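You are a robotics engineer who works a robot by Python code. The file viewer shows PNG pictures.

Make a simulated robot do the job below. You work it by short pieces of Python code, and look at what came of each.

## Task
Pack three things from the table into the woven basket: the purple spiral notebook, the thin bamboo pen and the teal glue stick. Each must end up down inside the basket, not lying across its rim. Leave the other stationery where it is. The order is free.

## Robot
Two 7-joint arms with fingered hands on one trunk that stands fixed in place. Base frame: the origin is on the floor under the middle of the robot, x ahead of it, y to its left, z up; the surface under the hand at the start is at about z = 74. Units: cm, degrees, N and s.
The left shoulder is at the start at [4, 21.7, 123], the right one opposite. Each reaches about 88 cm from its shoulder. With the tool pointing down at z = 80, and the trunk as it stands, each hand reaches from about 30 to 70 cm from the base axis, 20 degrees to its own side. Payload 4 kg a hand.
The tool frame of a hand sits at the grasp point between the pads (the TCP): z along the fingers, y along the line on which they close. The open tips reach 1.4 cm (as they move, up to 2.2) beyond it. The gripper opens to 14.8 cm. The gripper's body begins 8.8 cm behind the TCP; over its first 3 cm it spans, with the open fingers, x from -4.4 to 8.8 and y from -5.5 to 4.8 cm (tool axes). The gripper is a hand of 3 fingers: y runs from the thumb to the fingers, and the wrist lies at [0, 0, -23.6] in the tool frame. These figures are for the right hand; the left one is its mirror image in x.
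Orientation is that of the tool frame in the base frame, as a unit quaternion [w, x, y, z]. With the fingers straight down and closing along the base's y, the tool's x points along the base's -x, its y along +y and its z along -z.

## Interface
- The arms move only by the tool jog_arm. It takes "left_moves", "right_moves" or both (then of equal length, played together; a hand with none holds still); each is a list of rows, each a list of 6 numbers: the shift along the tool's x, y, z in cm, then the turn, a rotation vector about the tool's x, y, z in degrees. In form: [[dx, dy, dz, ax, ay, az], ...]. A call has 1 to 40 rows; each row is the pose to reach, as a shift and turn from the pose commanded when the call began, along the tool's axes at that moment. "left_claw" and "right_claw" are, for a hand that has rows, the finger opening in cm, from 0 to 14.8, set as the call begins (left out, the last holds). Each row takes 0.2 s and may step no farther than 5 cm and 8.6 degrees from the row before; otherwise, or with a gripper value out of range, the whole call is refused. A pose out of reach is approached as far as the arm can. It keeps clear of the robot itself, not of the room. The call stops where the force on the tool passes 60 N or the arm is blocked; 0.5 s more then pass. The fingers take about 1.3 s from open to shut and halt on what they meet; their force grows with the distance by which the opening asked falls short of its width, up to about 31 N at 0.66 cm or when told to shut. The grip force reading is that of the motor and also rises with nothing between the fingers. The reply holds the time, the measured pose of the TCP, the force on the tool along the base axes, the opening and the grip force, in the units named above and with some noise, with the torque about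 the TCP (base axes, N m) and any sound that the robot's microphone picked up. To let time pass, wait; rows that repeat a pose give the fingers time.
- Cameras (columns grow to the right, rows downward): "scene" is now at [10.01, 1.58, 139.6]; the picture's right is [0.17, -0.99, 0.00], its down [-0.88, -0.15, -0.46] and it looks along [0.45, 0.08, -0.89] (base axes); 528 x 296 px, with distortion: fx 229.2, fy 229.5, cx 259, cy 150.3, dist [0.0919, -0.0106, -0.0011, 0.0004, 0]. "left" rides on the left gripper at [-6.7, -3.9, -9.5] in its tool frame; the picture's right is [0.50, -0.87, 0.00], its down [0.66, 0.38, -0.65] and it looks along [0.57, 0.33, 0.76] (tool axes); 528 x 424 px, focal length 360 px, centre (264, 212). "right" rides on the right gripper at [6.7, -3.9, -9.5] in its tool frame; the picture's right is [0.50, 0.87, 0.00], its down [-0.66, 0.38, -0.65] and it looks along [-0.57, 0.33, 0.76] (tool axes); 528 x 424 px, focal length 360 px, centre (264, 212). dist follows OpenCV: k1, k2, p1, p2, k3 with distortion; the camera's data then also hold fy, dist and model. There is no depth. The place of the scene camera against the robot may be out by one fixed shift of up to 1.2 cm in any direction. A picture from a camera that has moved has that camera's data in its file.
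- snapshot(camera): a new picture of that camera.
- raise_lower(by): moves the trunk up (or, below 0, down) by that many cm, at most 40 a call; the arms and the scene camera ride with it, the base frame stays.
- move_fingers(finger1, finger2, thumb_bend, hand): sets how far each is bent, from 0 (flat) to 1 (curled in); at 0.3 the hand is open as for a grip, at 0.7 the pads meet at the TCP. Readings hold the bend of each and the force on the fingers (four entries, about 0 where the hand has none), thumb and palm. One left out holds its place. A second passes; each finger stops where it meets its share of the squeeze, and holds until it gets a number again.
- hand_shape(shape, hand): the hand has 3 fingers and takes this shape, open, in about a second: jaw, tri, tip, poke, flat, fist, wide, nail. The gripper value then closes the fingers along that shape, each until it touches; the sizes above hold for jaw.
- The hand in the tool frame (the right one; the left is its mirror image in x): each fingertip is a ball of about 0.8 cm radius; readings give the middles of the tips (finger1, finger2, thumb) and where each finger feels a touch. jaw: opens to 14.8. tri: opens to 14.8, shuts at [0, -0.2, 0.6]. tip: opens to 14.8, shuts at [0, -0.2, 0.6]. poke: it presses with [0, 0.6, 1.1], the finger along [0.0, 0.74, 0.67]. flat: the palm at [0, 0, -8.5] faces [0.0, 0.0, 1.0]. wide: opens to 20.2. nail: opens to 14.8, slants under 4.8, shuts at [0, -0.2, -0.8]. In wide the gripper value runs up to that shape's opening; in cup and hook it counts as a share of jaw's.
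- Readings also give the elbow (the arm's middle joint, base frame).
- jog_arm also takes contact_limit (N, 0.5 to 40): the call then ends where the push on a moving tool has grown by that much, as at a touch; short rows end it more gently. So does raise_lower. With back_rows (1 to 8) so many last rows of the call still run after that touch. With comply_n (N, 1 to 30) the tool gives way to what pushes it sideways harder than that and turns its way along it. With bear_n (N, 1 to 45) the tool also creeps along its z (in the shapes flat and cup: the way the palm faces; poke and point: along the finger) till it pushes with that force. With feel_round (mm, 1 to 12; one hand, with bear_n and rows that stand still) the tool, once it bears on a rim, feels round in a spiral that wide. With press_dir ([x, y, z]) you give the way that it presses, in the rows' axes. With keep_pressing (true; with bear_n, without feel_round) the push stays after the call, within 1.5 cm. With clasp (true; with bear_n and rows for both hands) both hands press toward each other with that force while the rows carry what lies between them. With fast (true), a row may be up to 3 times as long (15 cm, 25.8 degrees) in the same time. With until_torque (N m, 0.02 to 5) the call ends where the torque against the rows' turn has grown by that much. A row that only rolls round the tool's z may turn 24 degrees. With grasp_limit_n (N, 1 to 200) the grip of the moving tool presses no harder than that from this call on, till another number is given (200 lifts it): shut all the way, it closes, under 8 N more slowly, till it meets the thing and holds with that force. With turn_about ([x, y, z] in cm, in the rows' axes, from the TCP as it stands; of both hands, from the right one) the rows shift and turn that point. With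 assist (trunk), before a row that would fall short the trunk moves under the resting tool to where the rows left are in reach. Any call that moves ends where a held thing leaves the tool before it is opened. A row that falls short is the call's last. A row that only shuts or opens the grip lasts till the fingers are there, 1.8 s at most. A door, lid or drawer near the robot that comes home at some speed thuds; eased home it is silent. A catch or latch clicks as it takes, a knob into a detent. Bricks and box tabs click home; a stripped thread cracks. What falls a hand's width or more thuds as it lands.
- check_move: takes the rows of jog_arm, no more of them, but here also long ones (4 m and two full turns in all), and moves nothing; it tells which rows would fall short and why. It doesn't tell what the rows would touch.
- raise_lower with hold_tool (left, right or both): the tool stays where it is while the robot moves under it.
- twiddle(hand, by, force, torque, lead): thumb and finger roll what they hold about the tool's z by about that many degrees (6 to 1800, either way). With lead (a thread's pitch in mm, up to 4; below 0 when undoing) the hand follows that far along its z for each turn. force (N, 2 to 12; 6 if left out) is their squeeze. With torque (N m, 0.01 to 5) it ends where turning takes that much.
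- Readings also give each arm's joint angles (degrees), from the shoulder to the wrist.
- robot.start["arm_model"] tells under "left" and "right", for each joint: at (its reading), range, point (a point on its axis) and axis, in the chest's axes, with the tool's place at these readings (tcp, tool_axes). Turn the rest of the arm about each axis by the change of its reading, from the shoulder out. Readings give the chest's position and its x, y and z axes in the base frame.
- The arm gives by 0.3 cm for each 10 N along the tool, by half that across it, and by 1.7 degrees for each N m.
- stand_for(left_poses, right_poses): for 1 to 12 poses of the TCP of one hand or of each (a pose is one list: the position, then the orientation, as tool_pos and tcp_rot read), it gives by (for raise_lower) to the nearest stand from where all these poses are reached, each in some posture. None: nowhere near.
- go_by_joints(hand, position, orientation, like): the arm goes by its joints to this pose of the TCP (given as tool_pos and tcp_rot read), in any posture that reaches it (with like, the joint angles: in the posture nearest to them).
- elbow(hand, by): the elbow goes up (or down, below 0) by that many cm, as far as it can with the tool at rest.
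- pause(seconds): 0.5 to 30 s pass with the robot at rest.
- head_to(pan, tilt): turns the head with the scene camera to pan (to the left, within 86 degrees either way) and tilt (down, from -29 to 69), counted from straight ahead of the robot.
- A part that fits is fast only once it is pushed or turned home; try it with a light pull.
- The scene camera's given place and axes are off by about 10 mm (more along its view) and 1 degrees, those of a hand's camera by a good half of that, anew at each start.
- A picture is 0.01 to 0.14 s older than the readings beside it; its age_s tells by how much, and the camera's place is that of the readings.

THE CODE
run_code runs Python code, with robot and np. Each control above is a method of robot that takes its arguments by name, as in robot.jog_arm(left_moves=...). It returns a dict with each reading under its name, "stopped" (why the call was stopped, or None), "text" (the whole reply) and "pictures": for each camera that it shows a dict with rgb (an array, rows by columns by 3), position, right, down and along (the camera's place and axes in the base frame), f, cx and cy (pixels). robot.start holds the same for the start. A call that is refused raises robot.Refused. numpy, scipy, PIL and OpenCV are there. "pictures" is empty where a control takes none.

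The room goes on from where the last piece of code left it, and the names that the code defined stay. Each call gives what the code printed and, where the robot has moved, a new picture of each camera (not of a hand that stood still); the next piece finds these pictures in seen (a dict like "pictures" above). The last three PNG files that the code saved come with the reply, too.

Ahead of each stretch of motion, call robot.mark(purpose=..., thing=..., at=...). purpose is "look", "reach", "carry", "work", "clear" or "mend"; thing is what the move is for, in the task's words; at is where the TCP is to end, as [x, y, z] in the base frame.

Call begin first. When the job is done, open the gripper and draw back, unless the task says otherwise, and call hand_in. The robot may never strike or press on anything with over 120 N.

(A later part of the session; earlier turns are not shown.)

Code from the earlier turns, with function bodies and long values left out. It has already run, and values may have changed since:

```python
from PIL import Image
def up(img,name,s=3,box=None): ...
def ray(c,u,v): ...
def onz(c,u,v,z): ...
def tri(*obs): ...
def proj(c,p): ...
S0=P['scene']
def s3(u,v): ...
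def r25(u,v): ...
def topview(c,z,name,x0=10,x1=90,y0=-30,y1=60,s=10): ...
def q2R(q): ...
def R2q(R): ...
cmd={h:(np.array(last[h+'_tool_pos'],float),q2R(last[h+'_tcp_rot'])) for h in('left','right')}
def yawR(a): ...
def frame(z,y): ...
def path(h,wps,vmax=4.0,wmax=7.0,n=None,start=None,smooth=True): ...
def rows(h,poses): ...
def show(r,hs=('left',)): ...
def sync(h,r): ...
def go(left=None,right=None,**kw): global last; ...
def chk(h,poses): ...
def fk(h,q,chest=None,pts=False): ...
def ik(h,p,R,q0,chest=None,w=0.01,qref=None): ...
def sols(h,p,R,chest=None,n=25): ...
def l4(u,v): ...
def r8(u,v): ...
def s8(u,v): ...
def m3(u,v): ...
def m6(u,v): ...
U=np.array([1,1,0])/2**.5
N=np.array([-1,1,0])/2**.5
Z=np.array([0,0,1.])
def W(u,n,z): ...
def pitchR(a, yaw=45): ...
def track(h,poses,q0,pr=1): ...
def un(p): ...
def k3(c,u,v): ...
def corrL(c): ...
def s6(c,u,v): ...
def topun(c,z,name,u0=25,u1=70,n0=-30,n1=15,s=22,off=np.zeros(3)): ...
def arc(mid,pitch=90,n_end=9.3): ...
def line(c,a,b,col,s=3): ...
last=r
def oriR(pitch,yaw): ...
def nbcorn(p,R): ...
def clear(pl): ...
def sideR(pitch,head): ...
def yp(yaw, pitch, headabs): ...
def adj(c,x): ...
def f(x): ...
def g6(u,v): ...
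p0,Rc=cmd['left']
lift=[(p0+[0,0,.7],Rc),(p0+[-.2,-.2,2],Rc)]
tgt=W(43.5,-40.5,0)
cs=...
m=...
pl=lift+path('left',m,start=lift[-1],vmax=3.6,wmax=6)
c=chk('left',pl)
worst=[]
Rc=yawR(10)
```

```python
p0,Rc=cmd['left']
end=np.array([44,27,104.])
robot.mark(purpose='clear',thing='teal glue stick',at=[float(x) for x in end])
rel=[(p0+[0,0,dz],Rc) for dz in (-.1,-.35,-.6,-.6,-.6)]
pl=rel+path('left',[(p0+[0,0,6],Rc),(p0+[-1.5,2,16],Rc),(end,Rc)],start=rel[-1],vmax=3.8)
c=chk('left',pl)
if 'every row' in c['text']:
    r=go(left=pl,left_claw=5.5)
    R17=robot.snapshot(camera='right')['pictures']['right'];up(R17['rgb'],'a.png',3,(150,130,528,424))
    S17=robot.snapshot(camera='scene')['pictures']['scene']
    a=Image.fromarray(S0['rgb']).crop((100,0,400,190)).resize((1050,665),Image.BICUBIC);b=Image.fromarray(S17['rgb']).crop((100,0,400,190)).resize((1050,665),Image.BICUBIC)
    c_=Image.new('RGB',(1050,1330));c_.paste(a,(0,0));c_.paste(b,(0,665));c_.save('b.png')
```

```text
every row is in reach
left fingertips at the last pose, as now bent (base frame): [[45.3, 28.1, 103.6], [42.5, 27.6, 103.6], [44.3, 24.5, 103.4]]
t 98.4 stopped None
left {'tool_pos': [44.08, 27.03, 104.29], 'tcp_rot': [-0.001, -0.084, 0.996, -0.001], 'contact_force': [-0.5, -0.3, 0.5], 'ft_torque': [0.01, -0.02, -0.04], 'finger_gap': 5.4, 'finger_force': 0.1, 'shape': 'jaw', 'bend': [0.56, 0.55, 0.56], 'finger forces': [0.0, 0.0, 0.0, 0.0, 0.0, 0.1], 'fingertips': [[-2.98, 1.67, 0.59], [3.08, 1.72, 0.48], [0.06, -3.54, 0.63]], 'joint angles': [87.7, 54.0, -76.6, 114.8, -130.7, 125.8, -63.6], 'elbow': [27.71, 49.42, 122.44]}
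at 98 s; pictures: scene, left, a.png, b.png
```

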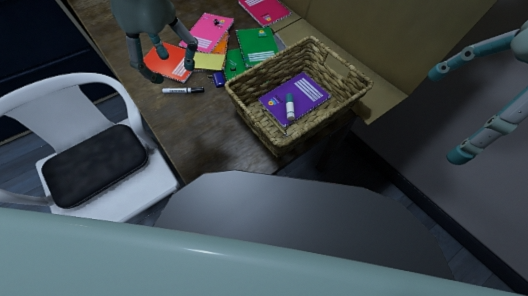

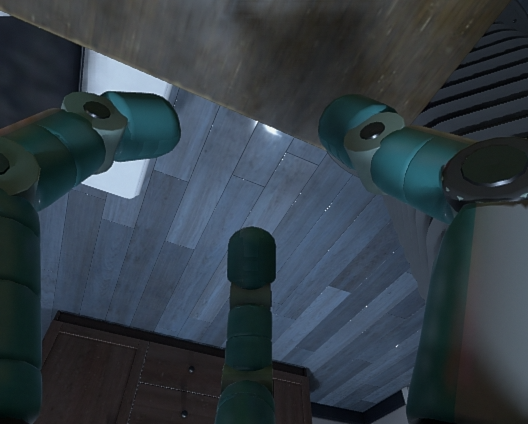

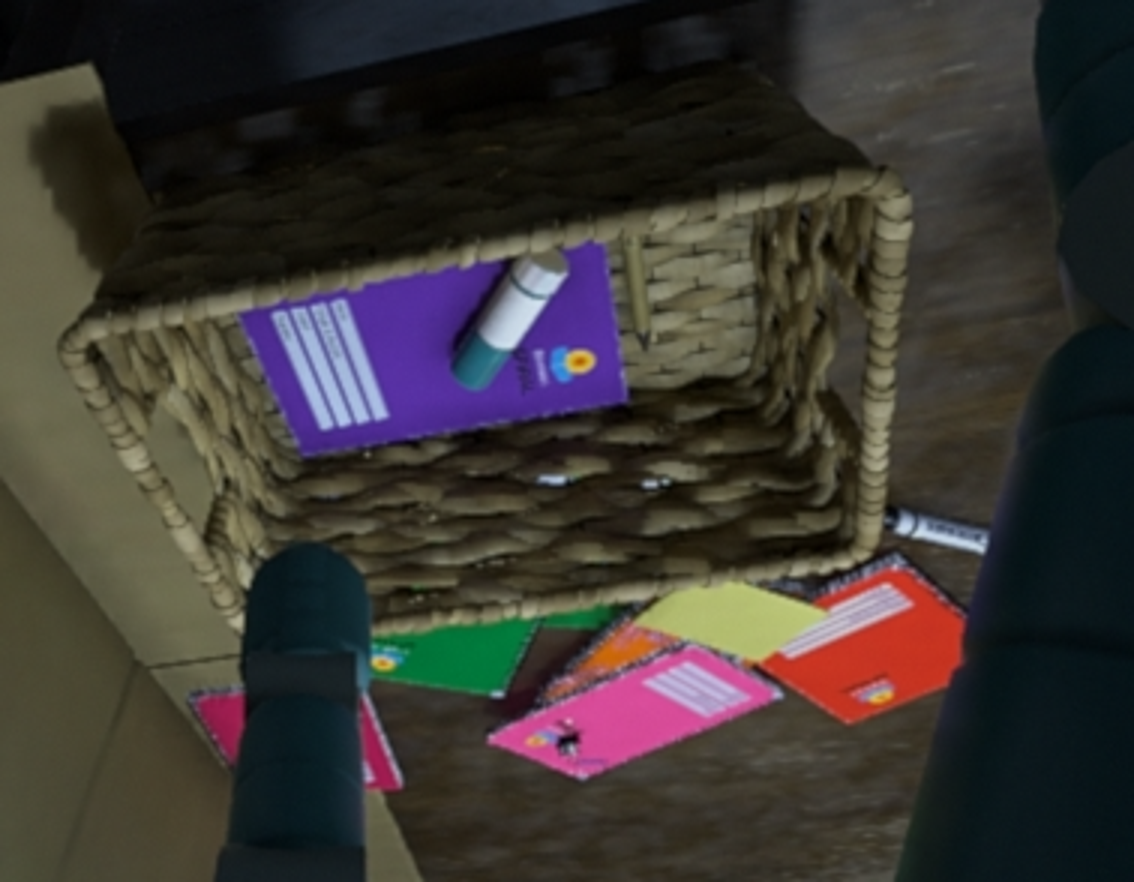

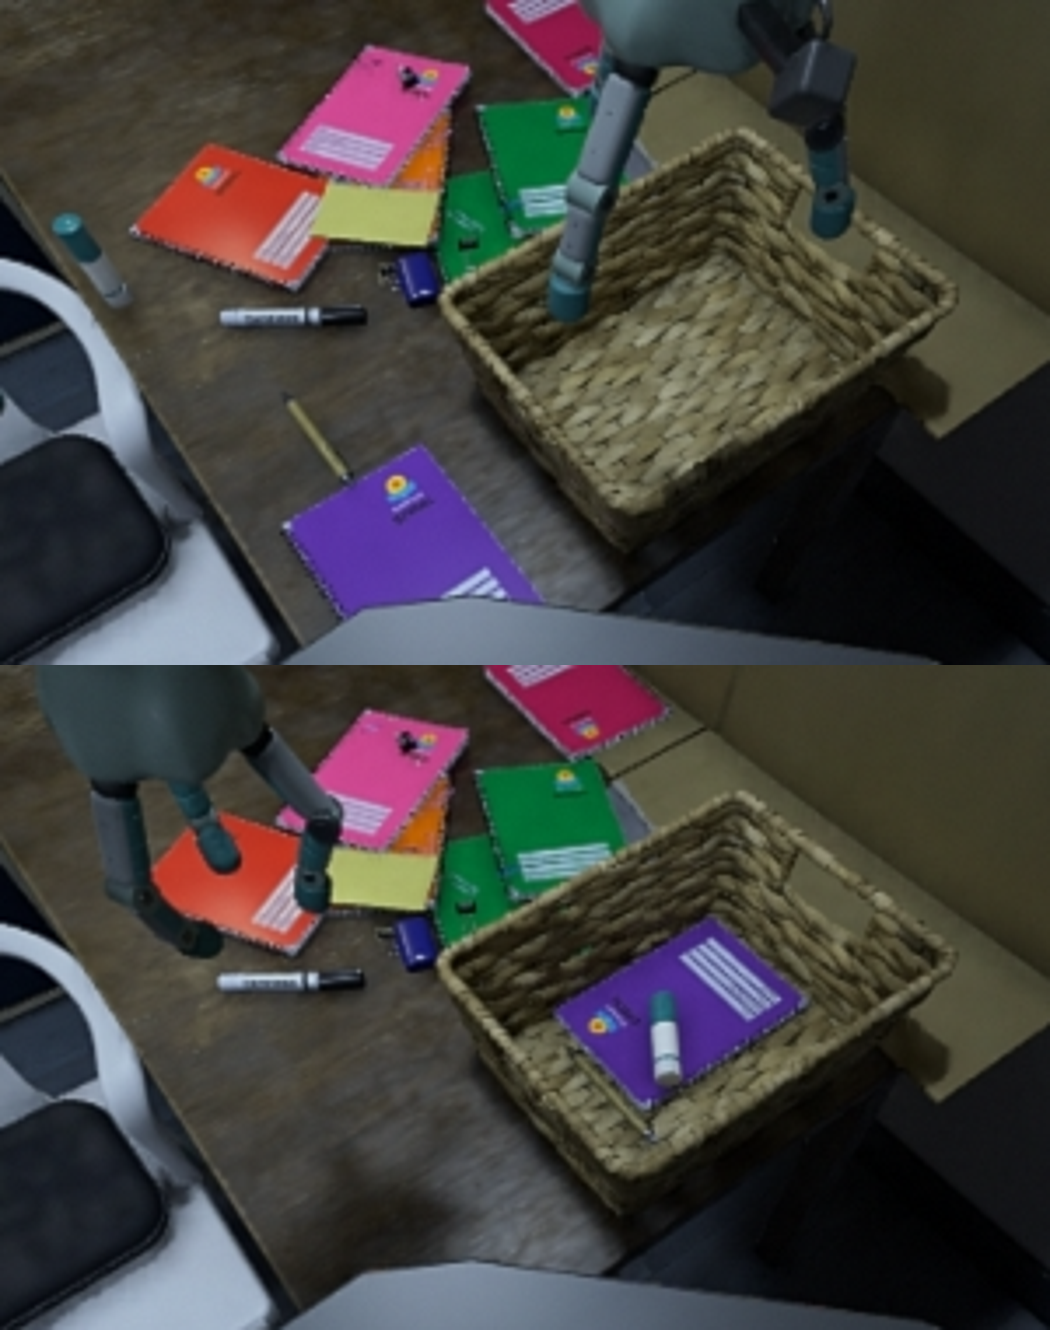

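Request:
hand_in()

```text
Handed in.
```

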